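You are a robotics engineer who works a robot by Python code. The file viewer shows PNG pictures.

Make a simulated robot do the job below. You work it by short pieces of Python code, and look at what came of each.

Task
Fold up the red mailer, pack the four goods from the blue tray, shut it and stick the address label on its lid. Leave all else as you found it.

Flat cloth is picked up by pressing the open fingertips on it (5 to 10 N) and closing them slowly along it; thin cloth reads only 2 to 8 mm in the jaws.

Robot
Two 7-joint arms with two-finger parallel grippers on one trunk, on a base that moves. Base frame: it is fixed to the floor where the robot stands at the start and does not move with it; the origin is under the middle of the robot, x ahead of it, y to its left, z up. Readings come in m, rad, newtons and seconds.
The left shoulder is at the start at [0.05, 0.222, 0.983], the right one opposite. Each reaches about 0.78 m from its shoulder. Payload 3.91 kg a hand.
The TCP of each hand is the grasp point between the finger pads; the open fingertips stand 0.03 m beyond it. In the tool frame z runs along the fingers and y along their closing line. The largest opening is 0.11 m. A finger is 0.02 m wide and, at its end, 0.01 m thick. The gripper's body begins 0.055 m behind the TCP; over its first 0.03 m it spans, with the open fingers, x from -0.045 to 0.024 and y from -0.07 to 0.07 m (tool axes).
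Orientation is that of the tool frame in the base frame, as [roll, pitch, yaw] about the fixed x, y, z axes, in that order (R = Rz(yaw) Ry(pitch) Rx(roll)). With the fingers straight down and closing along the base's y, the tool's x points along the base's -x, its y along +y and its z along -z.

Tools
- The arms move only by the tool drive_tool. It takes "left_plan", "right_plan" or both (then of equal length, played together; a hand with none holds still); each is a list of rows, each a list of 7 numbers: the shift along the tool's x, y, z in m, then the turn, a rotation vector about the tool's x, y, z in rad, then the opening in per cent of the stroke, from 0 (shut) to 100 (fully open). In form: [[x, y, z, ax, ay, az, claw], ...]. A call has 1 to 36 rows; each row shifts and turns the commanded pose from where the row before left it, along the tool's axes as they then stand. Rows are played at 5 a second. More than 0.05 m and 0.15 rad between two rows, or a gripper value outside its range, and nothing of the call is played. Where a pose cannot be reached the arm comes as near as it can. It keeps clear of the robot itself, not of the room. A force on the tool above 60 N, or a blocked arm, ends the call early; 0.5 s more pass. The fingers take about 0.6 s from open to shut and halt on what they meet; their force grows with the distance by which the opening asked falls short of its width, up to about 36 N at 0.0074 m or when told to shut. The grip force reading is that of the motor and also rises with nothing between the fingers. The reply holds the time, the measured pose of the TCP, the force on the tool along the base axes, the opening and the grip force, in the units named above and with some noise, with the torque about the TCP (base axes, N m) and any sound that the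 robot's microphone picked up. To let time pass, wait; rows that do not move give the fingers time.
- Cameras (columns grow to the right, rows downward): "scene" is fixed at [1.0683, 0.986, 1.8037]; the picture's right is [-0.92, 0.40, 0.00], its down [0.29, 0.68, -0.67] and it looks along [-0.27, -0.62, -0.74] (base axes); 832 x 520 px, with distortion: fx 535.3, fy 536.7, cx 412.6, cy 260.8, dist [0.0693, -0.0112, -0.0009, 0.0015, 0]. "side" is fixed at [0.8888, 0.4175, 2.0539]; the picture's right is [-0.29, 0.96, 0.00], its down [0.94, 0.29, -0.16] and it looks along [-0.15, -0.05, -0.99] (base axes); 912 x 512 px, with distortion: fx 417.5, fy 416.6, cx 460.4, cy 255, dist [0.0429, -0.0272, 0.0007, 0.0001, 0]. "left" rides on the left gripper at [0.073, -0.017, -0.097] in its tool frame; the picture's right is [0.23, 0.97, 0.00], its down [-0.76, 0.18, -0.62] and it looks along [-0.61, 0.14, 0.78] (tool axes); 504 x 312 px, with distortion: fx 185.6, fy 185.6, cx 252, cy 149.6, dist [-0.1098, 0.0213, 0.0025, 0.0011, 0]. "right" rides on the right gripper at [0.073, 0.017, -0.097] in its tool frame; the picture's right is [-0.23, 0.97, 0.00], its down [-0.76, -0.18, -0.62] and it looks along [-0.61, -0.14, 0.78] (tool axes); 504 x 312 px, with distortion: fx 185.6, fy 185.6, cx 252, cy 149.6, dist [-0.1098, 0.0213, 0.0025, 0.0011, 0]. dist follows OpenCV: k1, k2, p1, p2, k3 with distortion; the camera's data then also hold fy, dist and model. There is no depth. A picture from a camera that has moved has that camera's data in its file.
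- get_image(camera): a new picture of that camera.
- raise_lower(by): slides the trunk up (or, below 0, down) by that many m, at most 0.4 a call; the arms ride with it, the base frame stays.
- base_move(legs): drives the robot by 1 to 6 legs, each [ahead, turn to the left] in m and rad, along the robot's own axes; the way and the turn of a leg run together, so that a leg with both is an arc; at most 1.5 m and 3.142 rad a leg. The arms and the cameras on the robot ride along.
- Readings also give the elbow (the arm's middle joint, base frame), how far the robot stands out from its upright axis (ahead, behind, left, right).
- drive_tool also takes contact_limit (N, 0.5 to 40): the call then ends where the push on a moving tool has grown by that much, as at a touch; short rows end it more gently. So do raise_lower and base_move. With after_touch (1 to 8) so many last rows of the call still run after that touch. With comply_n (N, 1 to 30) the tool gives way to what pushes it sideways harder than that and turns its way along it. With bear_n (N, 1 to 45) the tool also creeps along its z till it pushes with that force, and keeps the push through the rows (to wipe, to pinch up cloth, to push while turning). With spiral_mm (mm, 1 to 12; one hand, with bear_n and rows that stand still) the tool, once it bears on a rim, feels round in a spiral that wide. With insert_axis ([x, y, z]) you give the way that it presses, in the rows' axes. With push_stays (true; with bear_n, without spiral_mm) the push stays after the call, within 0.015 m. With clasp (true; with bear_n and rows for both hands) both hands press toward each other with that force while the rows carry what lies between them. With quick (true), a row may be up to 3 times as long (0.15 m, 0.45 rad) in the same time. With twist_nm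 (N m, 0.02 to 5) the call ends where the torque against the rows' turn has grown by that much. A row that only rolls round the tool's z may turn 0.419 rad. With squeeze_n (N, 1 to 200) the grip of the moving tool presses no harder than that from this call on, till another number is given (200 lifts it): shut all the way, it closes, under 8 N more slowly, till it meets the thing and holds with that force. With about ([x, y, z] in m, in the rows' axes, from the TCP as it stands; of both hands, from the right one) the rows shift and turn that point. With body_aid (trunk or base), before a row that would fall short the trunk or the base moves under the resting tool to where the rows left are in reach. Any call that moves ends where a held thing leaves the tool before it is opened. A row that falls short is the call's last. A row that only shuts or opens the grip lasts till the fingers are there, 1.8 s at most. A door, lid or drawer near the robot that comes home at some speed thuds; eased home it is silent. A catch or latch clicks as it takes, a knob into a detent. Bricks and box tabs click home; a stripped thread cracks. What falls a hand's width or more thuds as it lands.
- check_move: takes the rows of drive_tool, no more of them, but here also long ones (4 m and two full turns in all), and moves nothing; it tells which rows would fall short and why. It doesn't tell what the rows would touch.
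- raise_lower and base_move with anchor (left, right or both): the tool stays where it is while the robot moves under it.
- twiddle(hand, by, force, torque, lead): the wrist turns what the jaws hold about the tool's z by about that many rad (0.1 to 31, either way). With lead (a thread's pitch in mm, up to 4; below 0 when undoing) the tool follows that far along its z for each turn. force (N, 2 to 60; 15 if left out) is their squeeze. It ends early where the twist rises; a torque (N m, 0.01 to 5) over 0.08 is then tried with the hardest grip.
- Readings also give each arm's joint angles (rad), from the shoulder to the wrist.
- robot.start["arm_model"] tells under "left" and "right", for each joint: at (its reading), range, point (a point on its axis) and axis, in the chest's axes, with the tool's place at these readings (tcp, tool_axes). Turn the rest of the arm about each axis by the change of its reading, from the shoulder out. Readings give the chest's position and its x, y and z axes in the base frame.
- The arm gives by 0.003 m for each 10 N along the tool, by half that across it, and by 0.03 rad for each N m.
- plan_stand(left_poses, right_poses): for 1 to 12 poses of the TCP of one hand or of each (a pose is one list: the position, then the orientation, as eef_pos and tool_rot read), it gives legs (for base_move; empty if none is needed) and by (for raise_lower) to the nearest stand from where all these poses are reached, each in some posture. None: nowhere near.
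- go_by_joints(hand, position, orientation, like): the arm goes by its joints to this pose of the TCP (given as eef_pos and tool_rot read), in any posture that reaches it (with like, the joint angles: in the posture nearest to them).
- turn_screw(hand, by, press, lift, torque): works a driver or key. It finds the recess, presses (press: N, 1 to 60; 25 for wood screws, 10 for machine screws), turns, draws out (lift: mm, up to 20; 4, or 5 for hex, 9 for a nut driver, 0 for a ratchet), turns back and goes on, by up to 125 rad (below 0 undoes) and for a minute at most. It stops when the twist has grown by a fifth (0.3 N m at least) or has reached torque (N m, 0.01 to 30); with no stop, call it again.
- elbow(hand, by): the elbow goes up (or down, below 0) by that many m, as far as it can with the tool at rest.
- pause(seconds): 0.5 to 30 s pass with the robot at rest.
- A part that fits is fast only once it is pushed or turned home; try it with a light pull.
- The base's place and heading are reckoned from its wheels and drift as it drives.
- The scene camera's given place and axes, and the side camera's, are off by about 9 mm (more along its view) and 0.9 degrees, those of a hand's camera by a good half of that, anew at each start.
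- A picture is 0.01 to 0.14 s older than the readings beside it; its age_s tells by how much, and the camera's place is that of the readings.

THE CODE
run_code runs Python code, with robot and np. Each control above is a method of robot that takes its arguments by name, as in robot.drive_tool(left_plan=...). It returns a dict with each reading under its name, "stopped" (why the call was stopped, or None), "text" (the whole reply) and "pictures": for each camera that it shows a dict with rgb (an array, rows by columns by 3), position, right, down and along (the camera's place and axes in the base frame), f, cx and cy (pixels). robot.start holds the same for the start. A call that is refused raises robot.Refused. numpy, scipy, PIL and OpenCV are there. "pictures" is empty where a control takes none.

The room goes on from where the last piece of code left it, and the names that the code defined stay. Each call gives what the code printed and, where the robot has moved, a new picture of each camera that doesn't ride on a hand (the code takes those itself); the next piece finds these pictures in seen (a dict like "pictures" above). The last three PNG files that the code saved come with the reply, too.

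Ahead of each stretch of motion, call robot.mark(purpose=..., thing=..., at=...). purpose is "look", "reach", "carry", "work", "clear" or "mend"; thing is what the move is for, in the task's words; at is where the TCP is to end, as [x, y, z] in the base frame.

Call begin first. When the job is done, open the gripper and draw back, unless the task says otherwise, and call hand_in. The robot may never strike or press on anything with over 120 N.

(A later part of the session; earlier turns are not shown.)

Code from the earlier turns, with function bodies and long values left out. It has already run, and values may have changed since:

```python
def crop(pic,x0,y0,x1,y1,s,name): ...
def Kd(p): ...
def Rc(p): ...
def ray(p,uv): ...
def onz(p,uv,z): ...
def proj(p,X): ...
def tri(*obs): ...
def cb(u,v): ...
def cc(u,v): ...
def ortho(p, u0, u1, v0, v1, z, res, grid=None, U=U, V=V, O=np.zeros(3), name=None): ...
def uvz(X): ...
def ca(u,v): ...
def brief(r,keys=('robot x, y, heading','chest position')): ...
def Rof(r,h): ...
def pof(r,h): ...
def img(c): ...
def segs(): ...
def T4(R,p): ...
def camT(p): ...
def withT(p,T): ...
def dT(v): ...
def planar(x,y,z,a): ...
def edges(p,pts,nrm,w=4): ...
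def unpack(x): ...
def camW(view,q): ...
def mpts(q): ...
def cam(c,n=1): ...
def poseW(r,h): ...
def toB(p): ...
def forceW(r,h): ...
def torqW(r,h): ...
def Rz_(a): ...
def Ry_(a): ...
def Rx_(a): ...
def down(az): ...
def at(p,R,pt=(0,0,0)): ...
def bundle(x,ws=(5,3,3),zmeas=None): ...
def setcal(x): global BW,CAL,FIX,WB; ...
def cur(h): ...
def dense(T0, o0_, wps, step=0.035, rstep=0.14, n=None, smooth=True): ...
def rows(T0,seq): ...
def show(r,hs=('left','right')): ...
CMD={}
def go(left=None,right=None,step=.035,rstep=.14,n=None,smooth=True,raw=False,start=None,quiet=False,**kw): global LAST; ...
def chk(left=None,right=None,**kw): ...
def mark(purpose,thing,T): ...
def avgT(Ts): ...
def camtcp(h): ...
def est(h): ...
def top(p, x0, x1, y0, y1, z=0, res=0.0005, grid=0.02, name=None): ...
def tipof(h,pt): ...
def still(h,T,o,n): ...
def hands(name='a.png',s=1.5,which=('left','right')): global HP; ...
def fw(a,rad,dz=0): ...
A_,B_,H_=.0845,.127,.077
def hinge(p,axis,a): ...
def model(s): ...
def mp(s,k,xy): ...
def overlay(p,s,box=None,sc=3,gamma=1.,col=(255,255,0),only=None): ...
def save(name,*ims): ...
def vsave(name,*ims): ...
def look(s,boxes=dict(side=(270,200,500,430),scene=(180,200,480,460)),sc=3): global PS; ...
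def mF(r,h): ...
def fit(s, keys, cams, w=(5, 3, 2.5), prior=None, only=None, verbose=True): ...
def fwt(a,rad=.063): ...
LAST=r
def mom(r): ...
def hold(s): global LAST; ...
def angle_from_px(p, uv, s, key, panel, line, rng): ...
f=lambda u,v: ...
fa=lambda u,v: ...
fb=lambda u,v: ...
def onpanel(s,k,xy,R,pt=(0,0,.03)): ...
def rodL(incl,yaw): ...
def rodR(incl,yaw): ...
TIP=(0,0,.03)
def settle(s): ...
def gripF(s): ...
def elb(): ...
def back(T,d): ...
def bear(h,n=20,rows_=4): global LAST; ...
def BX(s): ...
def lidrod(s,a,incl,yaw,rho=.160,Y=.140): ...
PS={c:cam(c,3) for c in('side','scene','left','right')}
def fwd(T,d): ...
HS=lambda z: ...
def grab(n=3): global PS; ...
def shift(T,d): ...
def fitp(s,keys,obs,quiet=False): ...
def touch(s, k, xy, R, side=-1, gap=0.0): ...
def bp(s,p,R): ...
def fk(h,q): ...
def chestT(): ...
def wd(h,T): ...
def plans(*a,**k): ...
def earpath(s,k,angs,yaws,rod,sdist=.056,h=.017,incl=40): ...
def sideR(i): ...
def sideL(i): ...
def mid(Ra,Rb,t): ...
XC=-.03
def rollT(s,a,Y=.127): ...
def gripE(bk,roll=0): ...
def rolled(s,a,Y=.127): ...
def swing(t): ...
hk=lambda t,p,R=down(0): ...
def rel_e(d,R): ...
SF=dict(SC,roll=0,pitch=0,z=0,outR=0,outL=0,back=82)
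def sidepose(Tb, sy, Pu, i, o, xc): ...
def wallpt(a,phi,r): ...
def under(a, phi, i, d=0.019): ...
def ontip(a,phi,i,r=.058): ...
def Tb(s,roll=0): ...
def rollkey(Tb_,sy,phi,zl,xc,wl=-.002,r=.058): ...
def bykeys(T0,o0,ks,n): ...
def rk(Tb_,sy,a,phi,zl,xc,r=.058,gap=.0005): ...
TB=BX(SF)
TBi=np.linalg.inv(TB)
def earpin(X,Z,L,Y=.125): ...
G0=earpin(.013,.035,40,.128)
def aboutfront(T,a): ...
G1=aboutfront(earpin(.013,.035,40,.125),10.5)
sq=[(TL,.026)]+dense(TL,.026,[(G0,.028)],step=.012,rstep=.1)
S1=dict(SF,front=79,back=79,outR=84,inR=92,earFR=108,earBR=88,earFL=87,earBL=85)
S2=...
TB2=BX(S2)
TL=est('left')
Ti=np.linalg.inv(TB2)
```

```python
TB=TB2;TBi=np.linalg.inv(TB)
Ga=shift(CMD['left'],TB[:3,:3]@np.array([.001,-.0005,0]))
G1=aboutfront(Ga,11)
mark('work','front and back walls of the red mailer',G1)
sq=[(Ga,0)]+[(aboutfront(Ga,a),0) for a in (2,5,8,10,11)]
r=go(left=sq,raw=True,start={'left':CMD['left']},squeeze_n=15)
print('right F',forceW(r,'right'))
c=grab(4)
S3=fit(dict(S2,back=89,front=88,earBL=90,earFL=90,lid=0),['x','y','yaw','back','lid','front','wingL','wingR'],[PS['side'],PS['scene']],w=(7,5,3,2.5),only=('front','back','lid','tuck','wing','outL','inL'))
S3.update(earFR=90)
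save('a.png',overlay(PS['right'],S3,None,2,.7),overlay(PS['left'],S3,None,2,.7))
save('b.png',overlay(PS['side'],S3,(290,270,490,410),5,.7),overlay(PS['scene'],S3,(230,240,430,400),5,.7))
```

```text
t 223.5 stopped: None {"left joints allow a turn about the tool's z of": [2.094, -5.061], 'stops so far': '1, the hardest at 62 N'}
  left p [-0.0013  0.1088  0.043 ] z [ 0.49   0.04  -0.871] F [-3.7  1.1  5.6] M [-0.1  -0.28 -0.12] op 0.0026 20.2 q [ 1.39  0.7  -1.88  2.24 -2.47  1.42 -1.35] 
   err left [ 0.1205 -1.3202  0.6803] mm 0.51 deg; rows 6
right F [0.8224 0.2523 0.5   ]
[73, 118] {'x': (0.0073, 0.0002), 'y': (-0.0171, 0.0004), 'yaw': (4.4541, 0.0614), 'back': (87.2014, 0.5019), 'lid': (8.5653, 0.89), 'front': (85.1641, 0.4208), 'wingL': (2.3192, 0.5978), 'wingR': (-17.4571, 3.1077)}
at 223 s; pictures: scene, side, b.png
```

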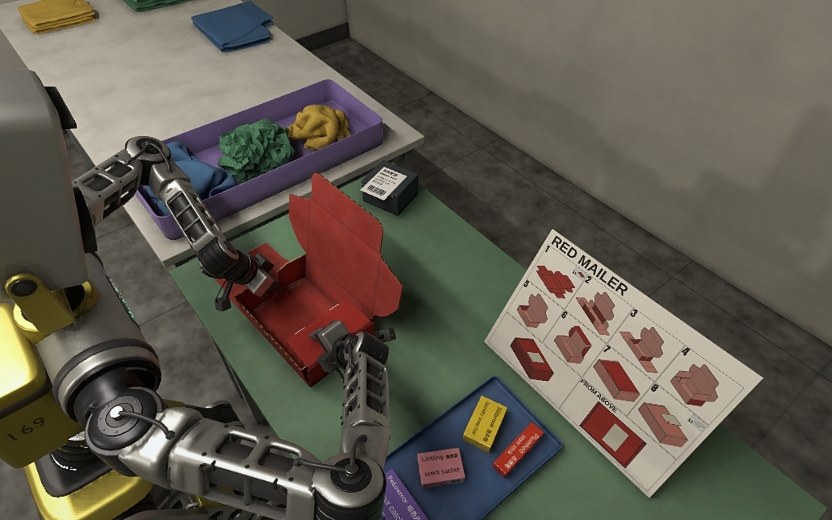

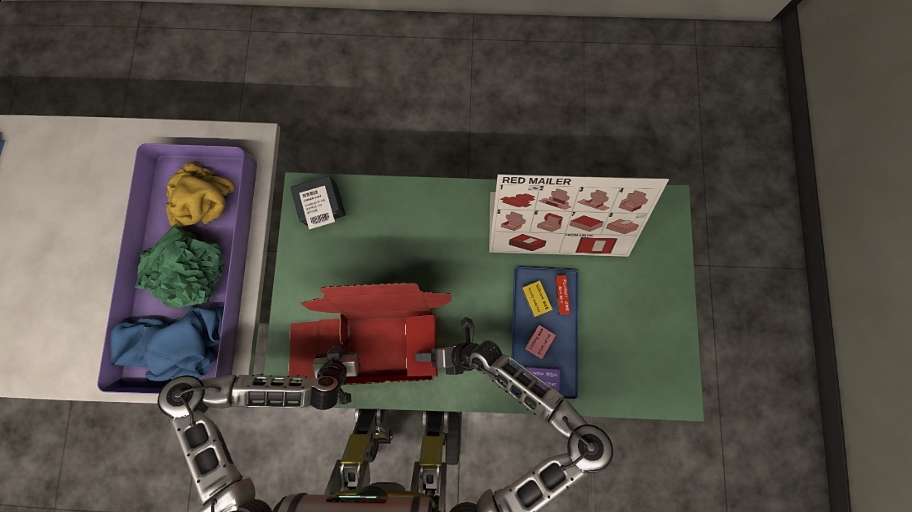

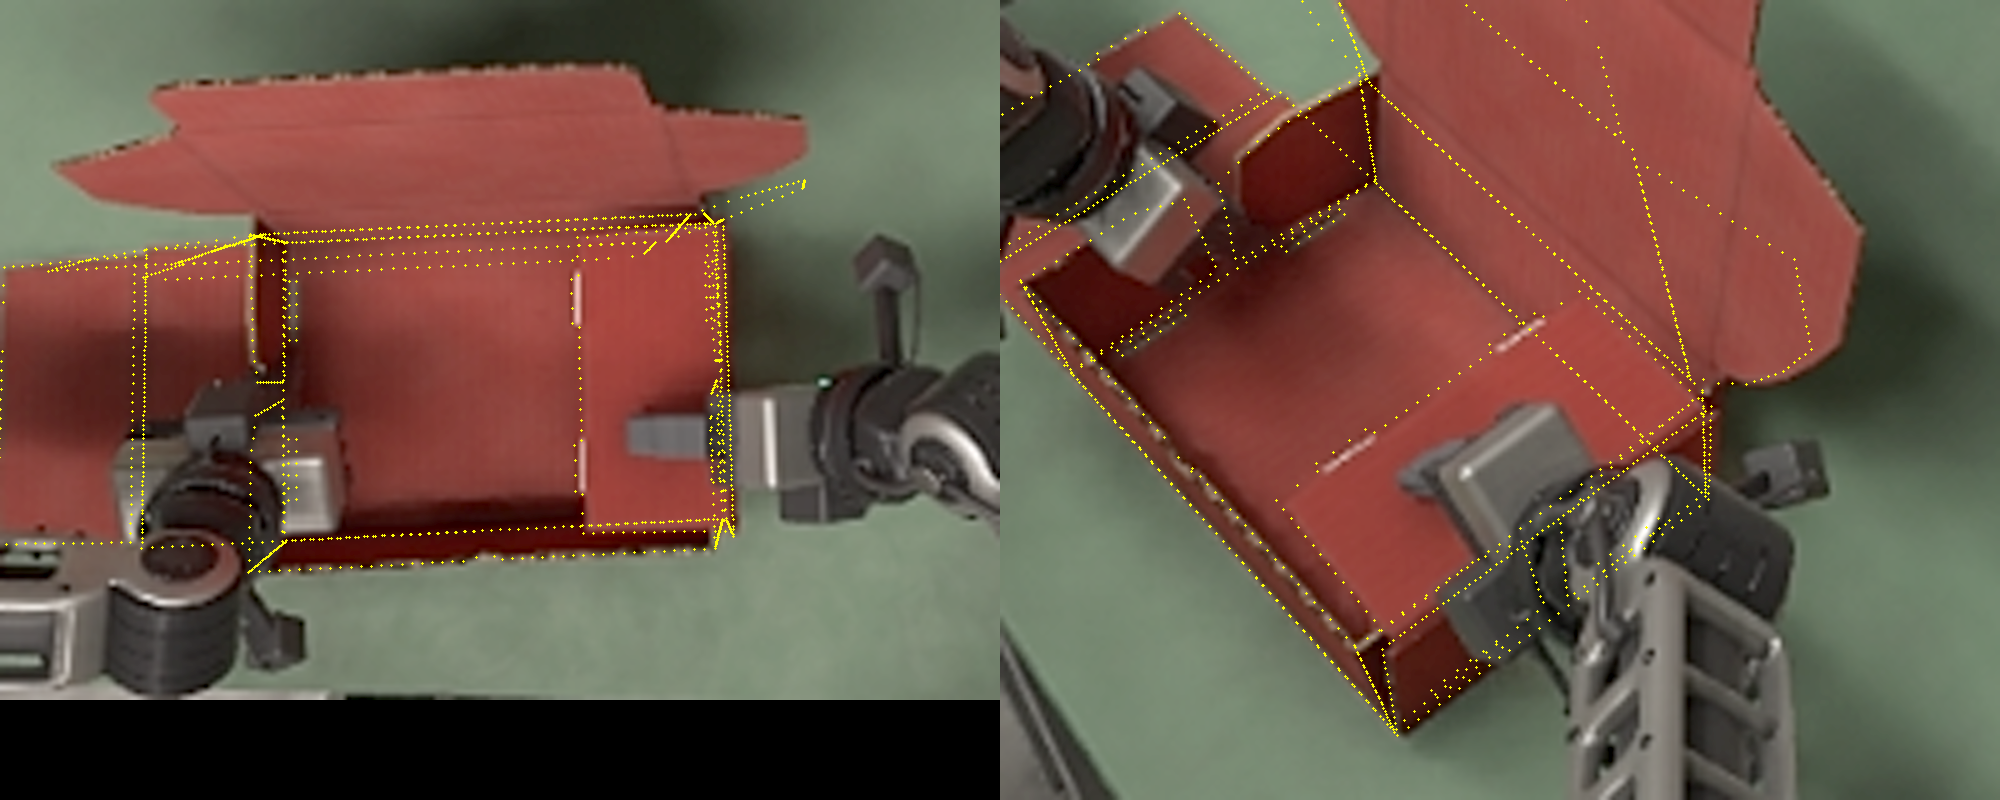

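```python
S3=fit(dict(S2,front=85,earBL=90,earFL=90,earFR=90),['x','y','yaw','back','lid','front','wingL','wingR'],[PS['side'],PS['scene']],only=('front','back','lid','tuck','wing','outL','inL'))
save('a.png',overlay(PS['right'],None,(40,0,220,160),5,.55),overlay(PS['scene'],None,(220,240,320,330),9,.55))
save('b.png',overlay(PS['left'],None,None,2.5,.6),overlay(PS['side'],None,(310,300,380,380),9,.6))
save('c.png',overlay(PS['right'],S3,(40,0,220,160),5,.55,only=('earFL','earBL','front','back')),overlay(PS['scene'],S3,(220,240,320,330),9,.55,only=('earFL','earBL','front','back')))
TL=est('left');Ti=np.linalg.inv(BX(S3));print('tip',(Ti@TL@np.array([0,0,.03,1]))[:3])
```

```text
[105, 134] {'x': (0.0072, 0.0002), 'y': (-0.0167, 0.0003), 'yaw': (4.4658, 0.0574), 'back': (79.6042, 0.5028), 'lid': (-1.8192, 0.6657), 'front': (85.1081, 0.3689), 'wingL': (4.4242, 0.6509), 'wingR': (-1.3056, 0.6498)}
tip [0.0155 0.1264 0.0169]
at 223 s; pictures: a.png, b.png, c.png
```

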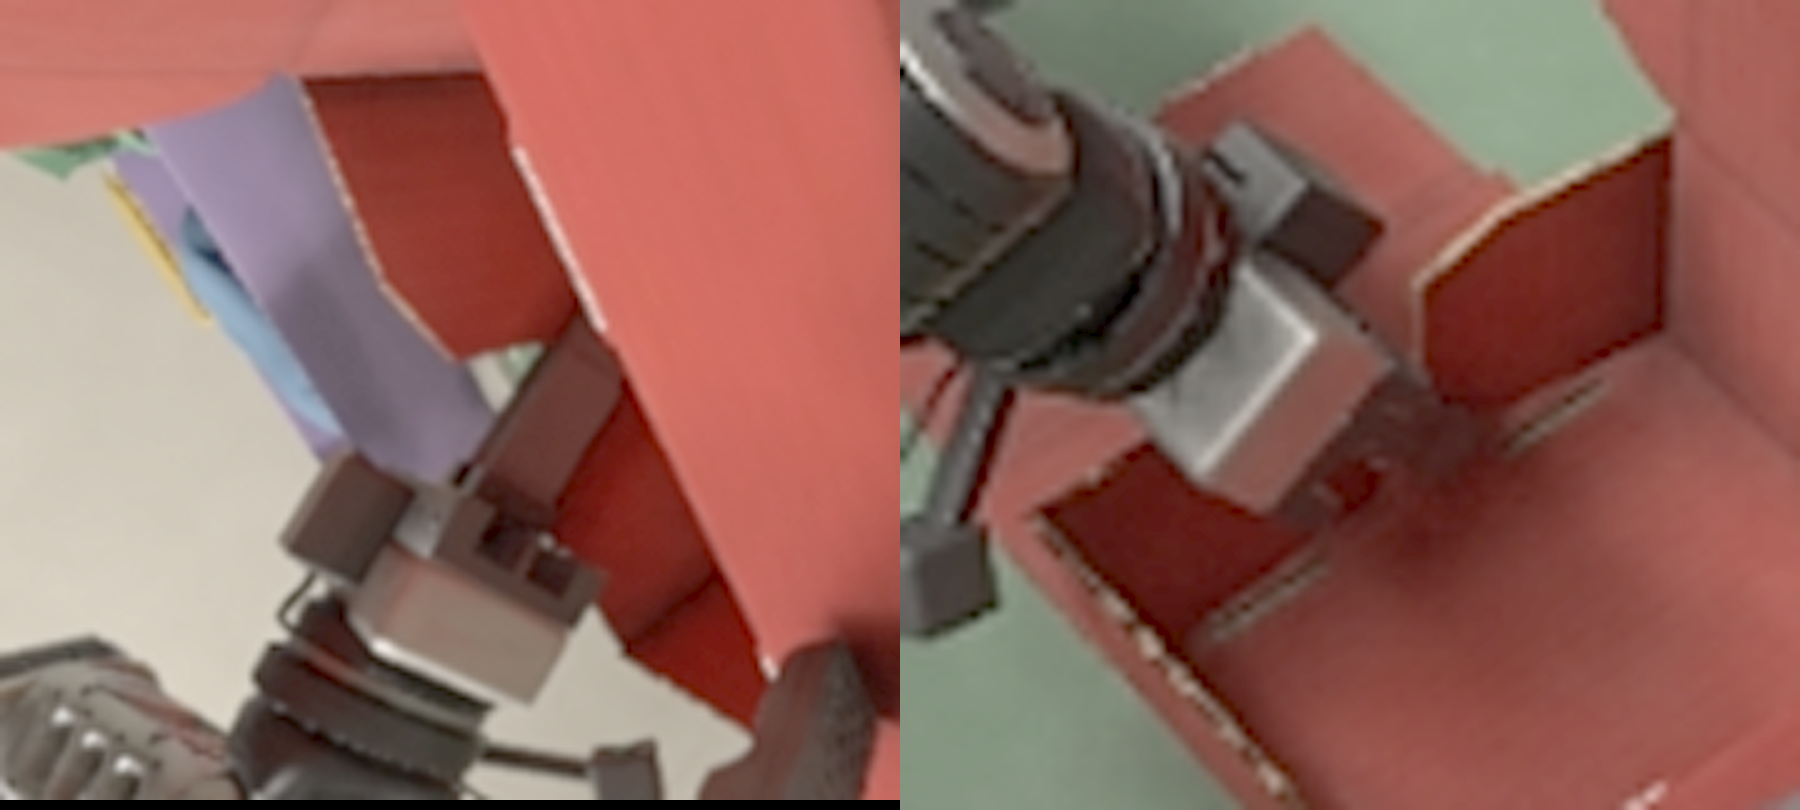

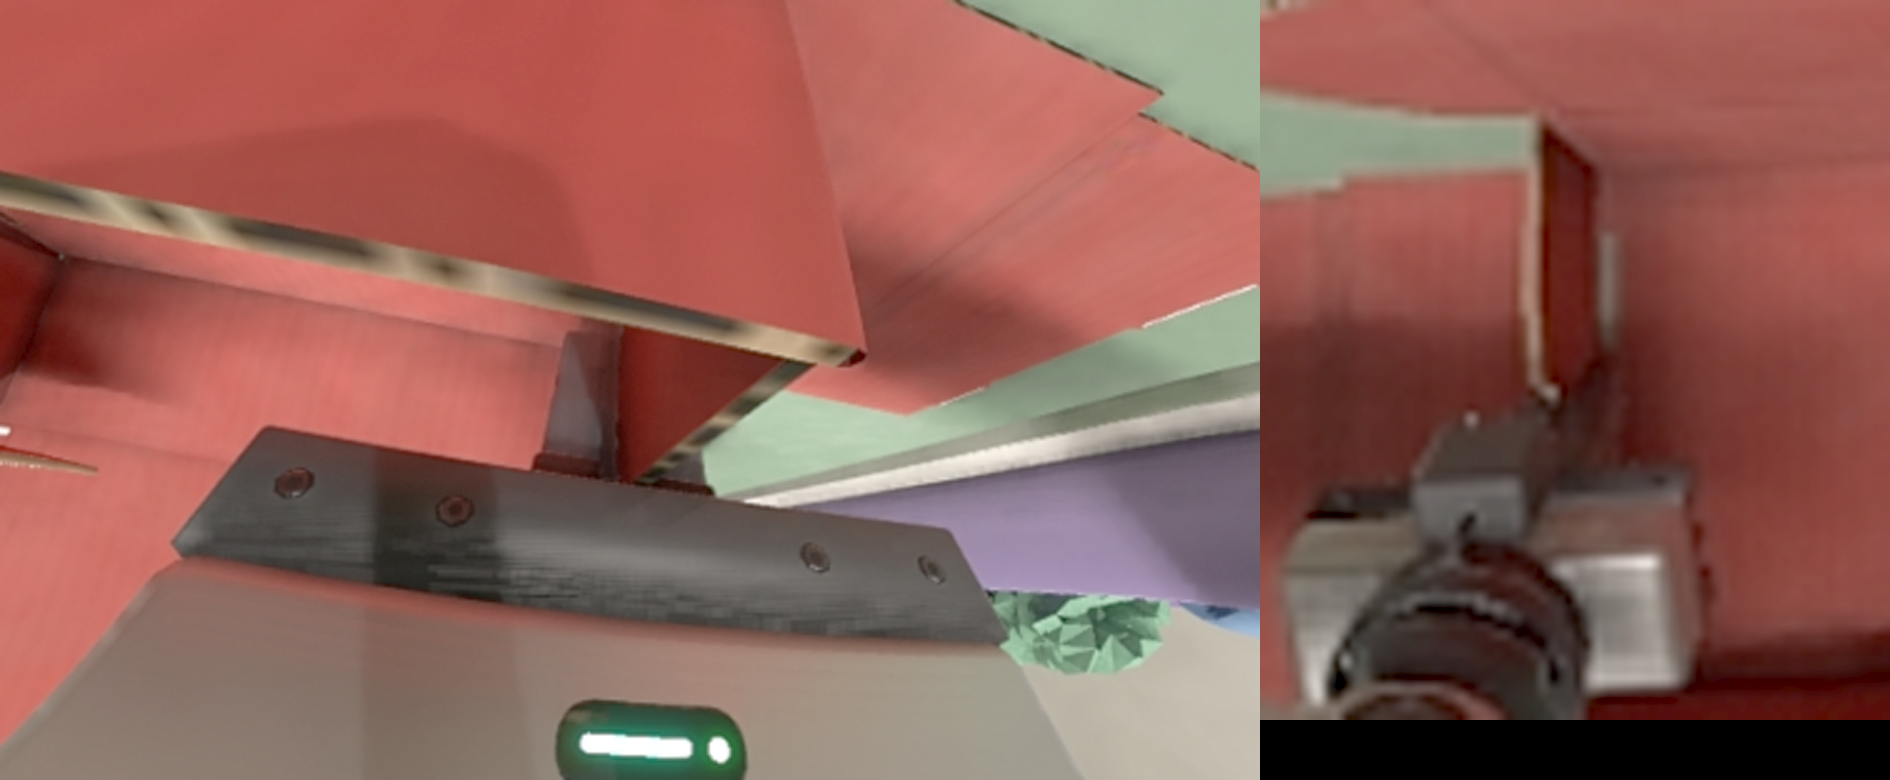

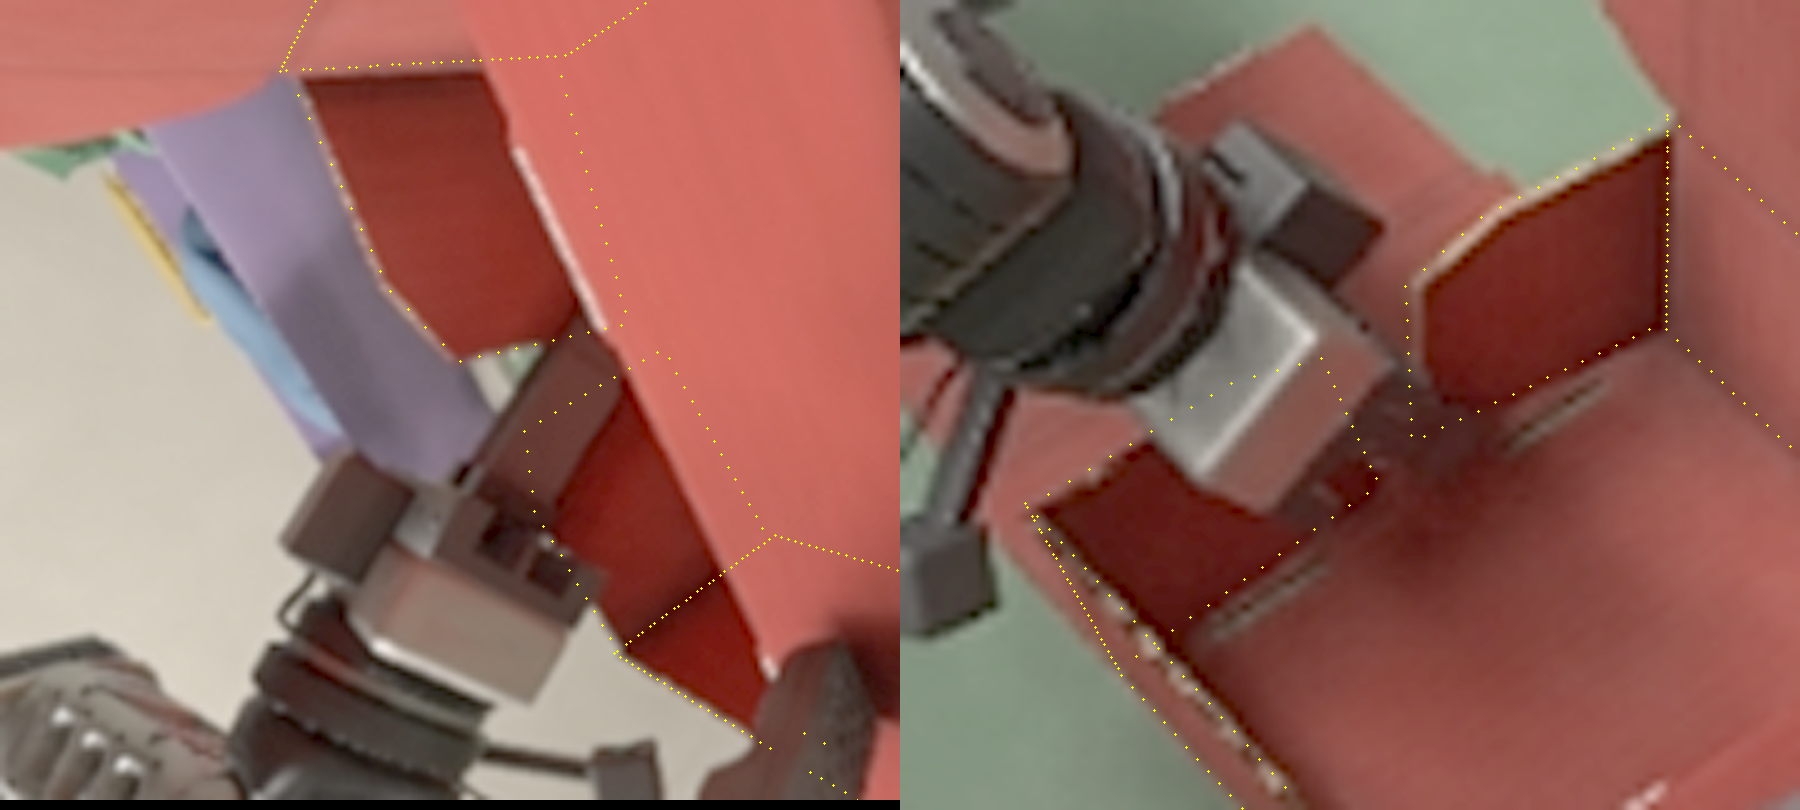

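```python
c=grab(8)
S4=fit(S3,['x','y','z','yaw','pitch','roll','back','lid','front','wingL','wingR'],[PS['side'],PS['scene'],PS['left']],only=('base','front','back','lid','tuck','wing','outL','inL'))
save('a.png',overlay(PS['side'],None,(400,305,445,390),10,.7),overlay(PS['side'],S3,(400,305,445,390),10,.7),overlay(PS['scene'],None,(280,340,335,395),12,.7))
save('b.png',overlay(PS['left'],S3,None,3.5,.6))
print(torqW(LAST,'left'),forceW(LAST,'left'))
```

```text
[102, 189, 43] {'x': (0.008, 0.0002), 'y': (-0.0156, 0.0004), 'z': (-0.0029, 0.0006), 'yaw': (4.6265, 0.0492), 'pitch': (-0.5688, 0.2954), 'roll': (0.3764, 0.0749), 'back': (79.3738, 0.4876), 'lid': (-2.2424, 0.6432), 'front': (84.5455, 0.4061), 'wingL': (4.3376, 0.6149), 'wingR': (-0.3295, 0.5322)}
[-0.1046 -0.2814 -0.12  ] [-3.7306  1.1414  5.6   ]
at 223 s; pictures: a.png, b.png
```

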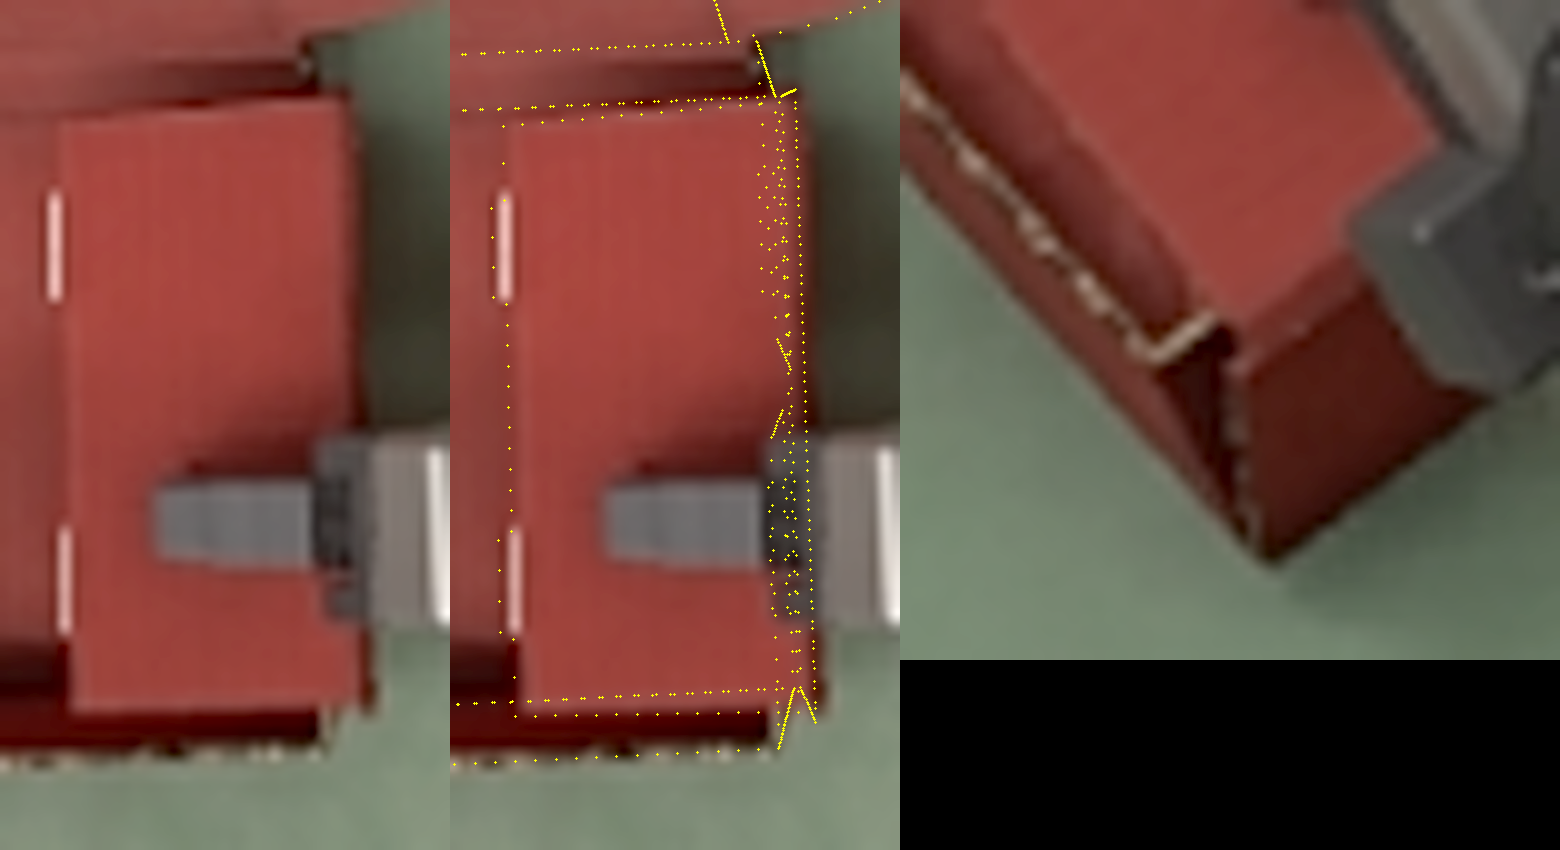

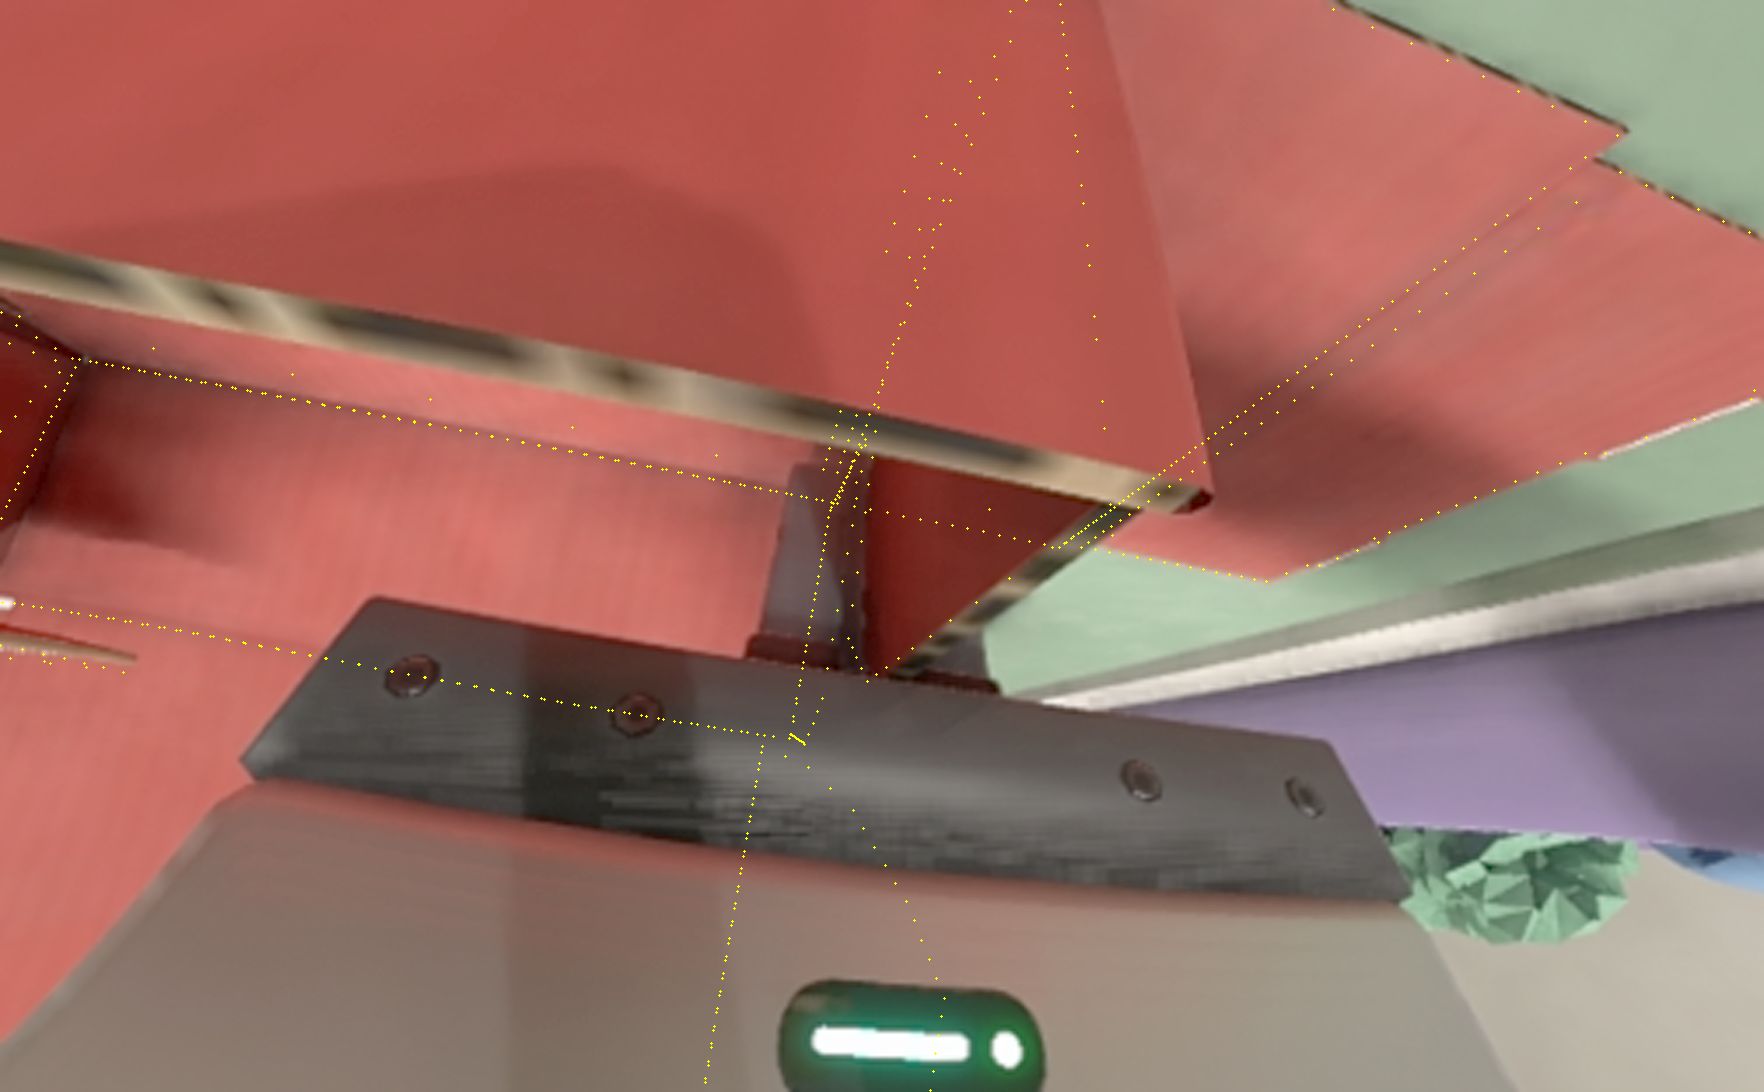

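```python
G1=CMD['left'];ex=TB[:3,0]
G2=shift(G1,-.001*ex+[0,0,-.007])
mark('work','back wall of the red mailer',G2)
sq=[(G1,0),(shift(G1,-.0005*ex+[0,0,-.0025]),0),(shift(G1,-.001*ex+[0,0,-.005]),0),(G2,0)]
r=go(left=sq,raw=True,start={'left':G1},squeeze_n=200)
print('right F',forceW(r,'right'))
c=grab(4)
S4=fit(S3,['x','y','yaw','back','lid','front','wingL','wingR'],[PS['side'],PS['scene']],w=(7,5,3,2.5),only=('front','back','lid','tuck','wing','outL','inL'))
save('b.png',overlay(PS['side'],S4,(290,270,490,410),5,.7),overlay(PS['scene'],S4,(230,240,430,400),5,.7))
```

```text
t 224.5 stopped: None {"left joints allow a turn about the tool's z of": [2.094, -4.887], 'stops so far': '1, the hardest at 62 N'}
  left p [-0.0013  0.1088  0.043 ] z [ 0.492  0.037 -0.87 ] F [-1.4  2.4 20.5] M [-0.08  0.23 -0.09] op 0.0024 35.7 q [ 1.39  0.7  -1.88  2.24 -2.47  1.42 -1.35] 
   err left [ 1.1173 -1.2399  7.6803] mm 0.7 deg; rows 4
right F [0.2214 0.0314 1.7   ]
[97, 134] {'x': (0.0073, 0.0002), 'y': (-0.0167, 0.0003), 'yaw': (4.464, 0.0581), 'back': (79.6769, 0.5055), 'lid': (-1.8617, 0.6694), 'front': (85.0788, 0.4384), 'wingL': (4.4168, 0.6527), 'wingR': (-1.3023, 0.6364)}
at 225 s; pictures: scene, side, b.png
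```

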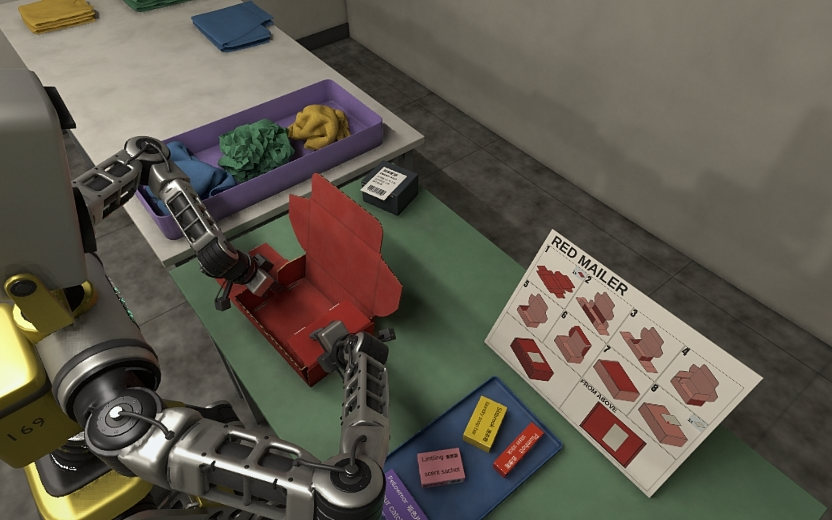

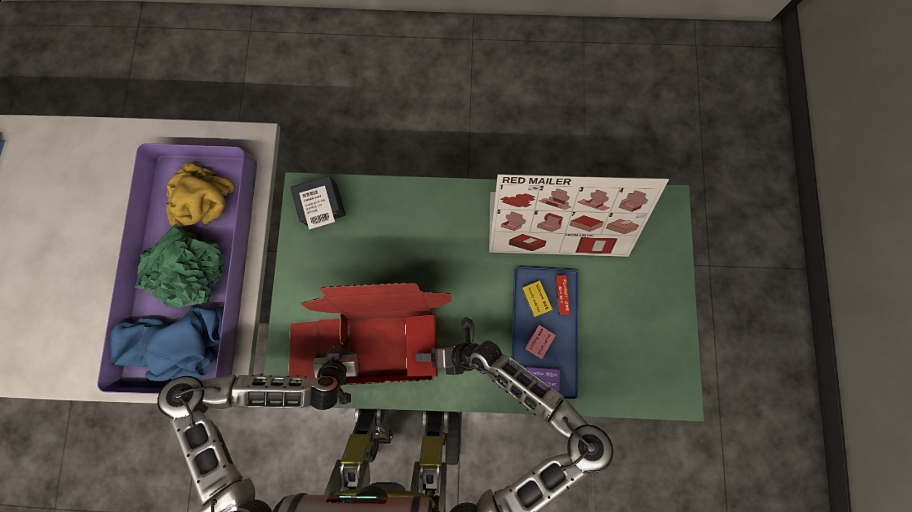

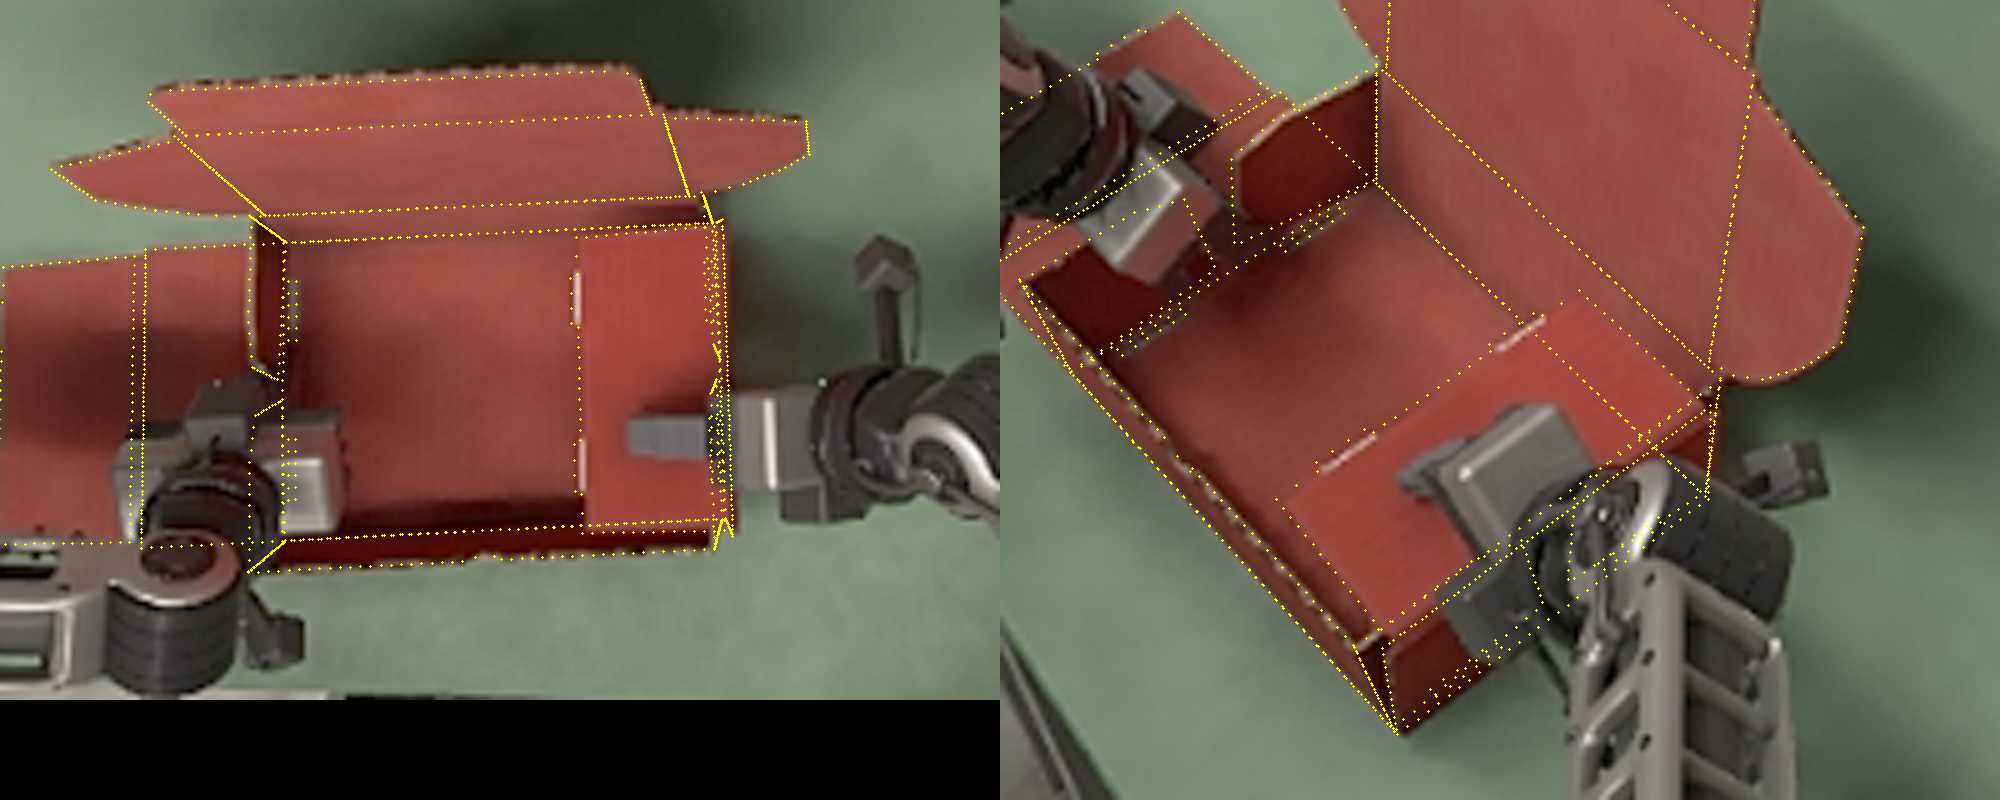

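```python
def abouty(T,a,px,pz):
    H=np.eye(4);H[:3,:3]=Ry_(a);p=np.array([px,0,pz]);H[:3,3]=p-H[:3,:3]@p;return TB@H@TBi@T
G2=CMD['left']
sq=[(shift(abouty(G2,a,-.033,.034),[0,0,dz]),0) for a,dz in((2,.002),(4.5,.0035),(7,.0035))]
mark('work','back wall of the red mailer',sq[-1][0])
r=go(left=sq,raw=True,start={'left':G2})
print('right F',forceW(r,'right'))
c=grab(4)
S4=fit(S3,['x','y','yaw','back','lid','front','wingL','wingR'],[PS['side'],PS['scene']],w=(7,5,3,2.5),only=('front','back','lid','tuck','wing','outL','inL'))
save('b.png',overlay(PS['side'],S4,(290,270,490,410),5,.7),overlay(PS['scene'],S4,(230,240,430,400),5,.7))
```

```text
t 225.6 stopped: None {"left joints allow a turn about the tool's z of": [1.92, -5.236], 'stops so far': '1, the hardest at 62 N'}
  left p [-0.0018  0.1098  0.038 ] z [ 0.387  0.03  -0.921] F [-1.3  1.1 10.1] M [-0.06 -0.24 -0.1 ] op 0.0028 35.7 q [ 1.4   0.7  -1.85  2.19 -2.32  1.38 -1.43] 
   err left [ 0.7074 -0.2199  3.2997] mm 0.92 deg; rows 3
right F [ 0.5057 -0.3799  0.5   ]
[75, 101] {'x': (0.0075, 0.0002), 'y': (-0.0164, 0.0003), 'yaw': (4.522, 0.0599), 'back': (81.9632, 0.9478), 'lid': (-5.9435, 1.4033), 'front': (87.7379, 0.6663), 'wingL': (13.3491, 1.1144), 'wingR': (7.924, 1.1894)}
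at 226 s; pictures: scene, side, b.png
```

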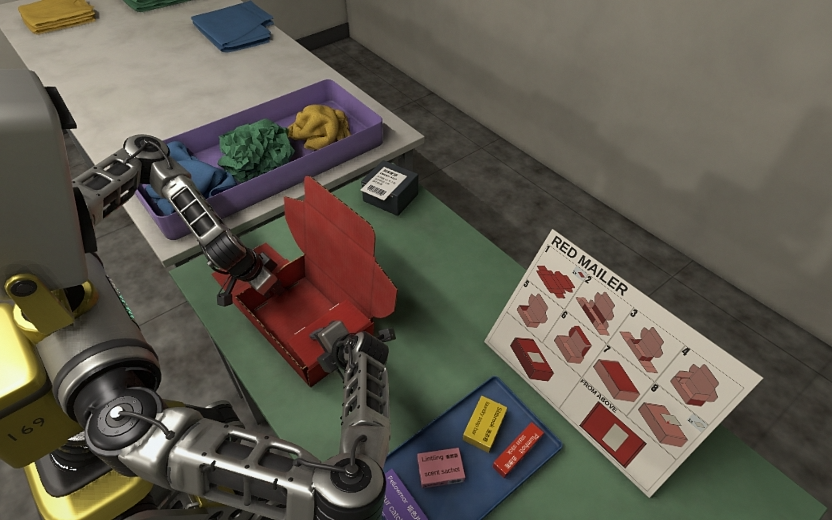

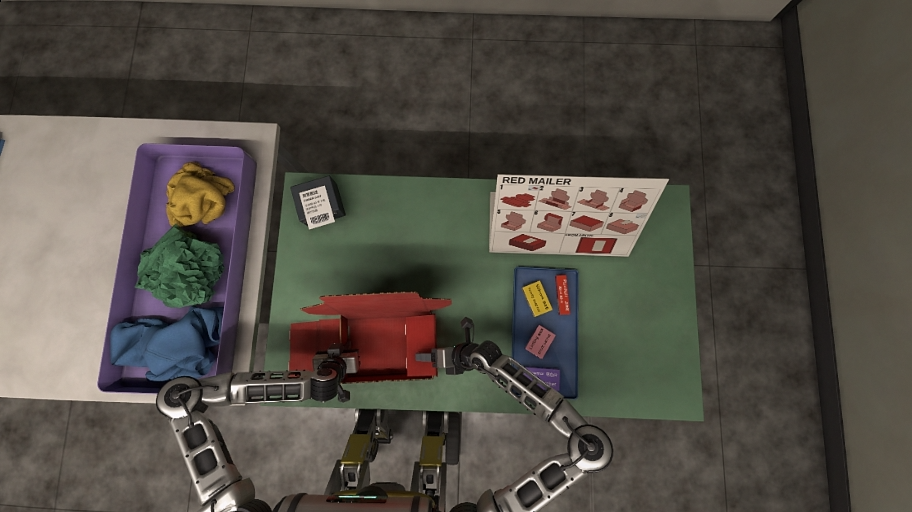

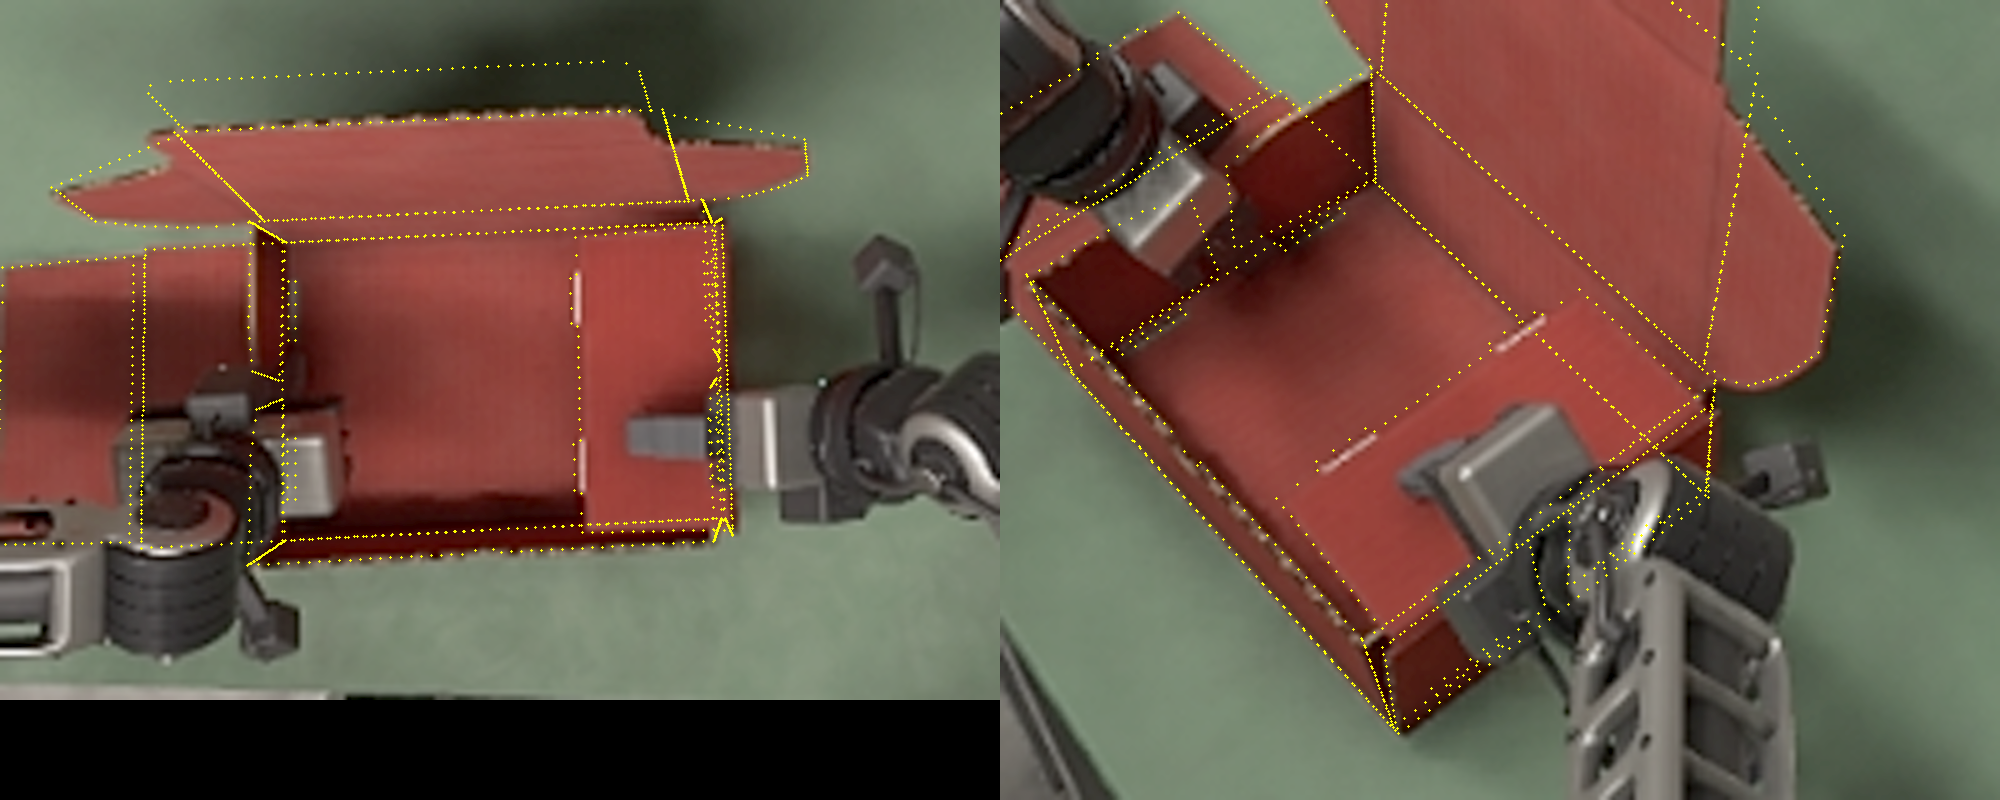

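```python
S4=fit(dict(S3,back=84,front=87.7),['x','y','yaw','back','lid','front','wingL','wingR'],[PS['side'],PS['scene']],only=('front','back','lid','tuck','wing','outL','inL'))
TB=BX(S4);TBi=np.linalg.inv(TB);TR=est('right')
def wz(T,o,sy,Tb=None):
    M=np.linalg.inv(TB if Tb is None else Tb)@T;out=[]
    for s_ in(1,-1):
        p=M@np.array([0,s_*o/2,.03,1]);out.append((round(p[0],4),round(B_-sy*p[1],4),round(p[2],4)))
    return out,round(float(np.degrees(np.arcsin(-M[2,2]))),1)
print(wz(TR,.0648,-1))
K3=[]
for a,p,z,rr in((84,96,.042,.050),(84,103,.04,.050),(84,110,.038,.051),(84,117,.036,.051),(84,124,.034,.052),(84.5,131,.033,.052),(85,138,.031,.053),(85.5,145,.03,.053),(86,152,.029,.054),(87,159,.028,.054),(88,166,.027,.055),(89,173,.026,.055),(90,180,.026,.055)):
    k,i=rk(TB,-1,a,p,z,XC,rr);K3.append(k);print(a,p,round(i,1),k[0][:3,3].round(4),round(k[1],4),wz(*k,-1))
```

```text
[74, 142] {'x': (0.0075, 0.0002), 'y': (-0.0168, 0.0003), 'yaw': (4.5122, 0.0583), 'back': (83.8977, 0.5621), 'lid': (-2.3062, 0.7432), 'front': (87.7528, 0.666), 'wingL': (4.3401, 0.6683), 'wingR': (-1.3108, 0.6287)}
([(np.float64(-0.0287), np.float64(-0.0054), np.float64(0.0447)), (np.float64(-0.0292), np.float64(0.0416), np.float64(0.0893))], 46.4)
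84 96 49.0 [-0.0124 -0.1455  0.0873] 0.0692 ([(np.float64(-0.03), np.float64(-0.0063), np.float64(0.042)), (np.float64(-0.03), np.float64(0.046), np.float64(0.0874))], 49.0)
84 103 51.8 [-0.0125 -0.1443  0.0841] 0.0663 ([(np.float64(-0.03), np.float64(-0.0061), np.float64(0.04)), (np.float64(-0.03), np.float64(0.0461), np.float64(0.081))], 51.8)
84 110 55.1 [-0.0126 -0.1426  0.0808] 0.0637 ([(np.float64(-0.03), np.float64(-0.0058), np.float64(0.038)), (np.float64(-0.03), np.float64(0.0464), np.float64(0.0744))], 55.1)
84 117 57.6 [-0.0127 -0.1422  0.0774] 0.0599 ([(np.float64(-0.03), np.float64(-0.0056), np.float64(0.036)), (np.float64(-0.03), np.float64(0.0449), np.float64(0.0681))], 57.6)
84 124 60.6 [-0.0127 -0.1413  0.0739] 0.0563 ([(np.float64(-0.03), np.float64(-0.0054), np.float64(0.034)), (np.float64(-0.03), np.float64(0.0436), np.float64(0.0616))], 60.6)
84.5 131 64.1 [-0.0128 -0.1408  0.0712] 0.0514 ([(np.float64(-0.03), np.float64(-0.005), np.float64(0.033)), (np.float64(-0.03), np.float64(0.0412), np.float64(0.0554))], 64.1)
85 138 67.4 [-0.0128 -0.1402  0.0677] 0.0468 ([(np.float64(-0.03), np.float64(-0.0046), np.float64(0.031)), (np.float64(-0.03), np.float64(0.0387), np.float64(0.049))], 67.4)
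85.5 145 70.5 [-0.0128 -0.1406  0.0652] 0.0412 ([(np.float64(-0.03), np.float64(-0.0042), np.float64(0.03)), (np.float64(-0.03), np.float64(0.0346), np.float64(0.0437))], 70.5)
86 152 74.9 [-0.0128 -0.1403  0.0626] 0.0357 ([(np.float64(-0.03), np.float64(-0.0039), np.float64(0.029)), (np.float64(-0.03), np.float64(0.0305), np.float64(0.0383))], 74.9)
87 159 77.9 [-0.0127 -0.141   0.0604] 0.0295 ([(np.float64(-0.03), np.float64(-0.0034), np.float64(0.028)), (np.float64(-0.03), np.float64(0.0255), np.float64(0.0342))], 77.9)
88 166 82.6 [-0.0127 -0.1409  0.0583] 0.0233 ([(np.float64(-0.03), np.float64(-0.0029), np.float64(0.027)), (np.float64(-0.03), np.float64(0.0202), np.float64(0.03))], 82.6)
89 173 84.0 [-0.0126 -0.143   0.0567] 0.0167 ([(np.float64(-0.03), np.float64(-0.0024), np.float64(0.026)), (np.float64(-0.03), np.float64(0.0142), np.float64(0.0277))], 84.0)
90 180 87.1 [-0.0125 -0.1442  0.0562] 0.01 ([(np.float64(-0.03), np.float64(-0.002), np.float64(0.026)), (np.float64(-0.03), np.float64(0.008), np.float64(0.0265))], 87.1)
at 226 s; pictures: none, as the robot has not moved
```

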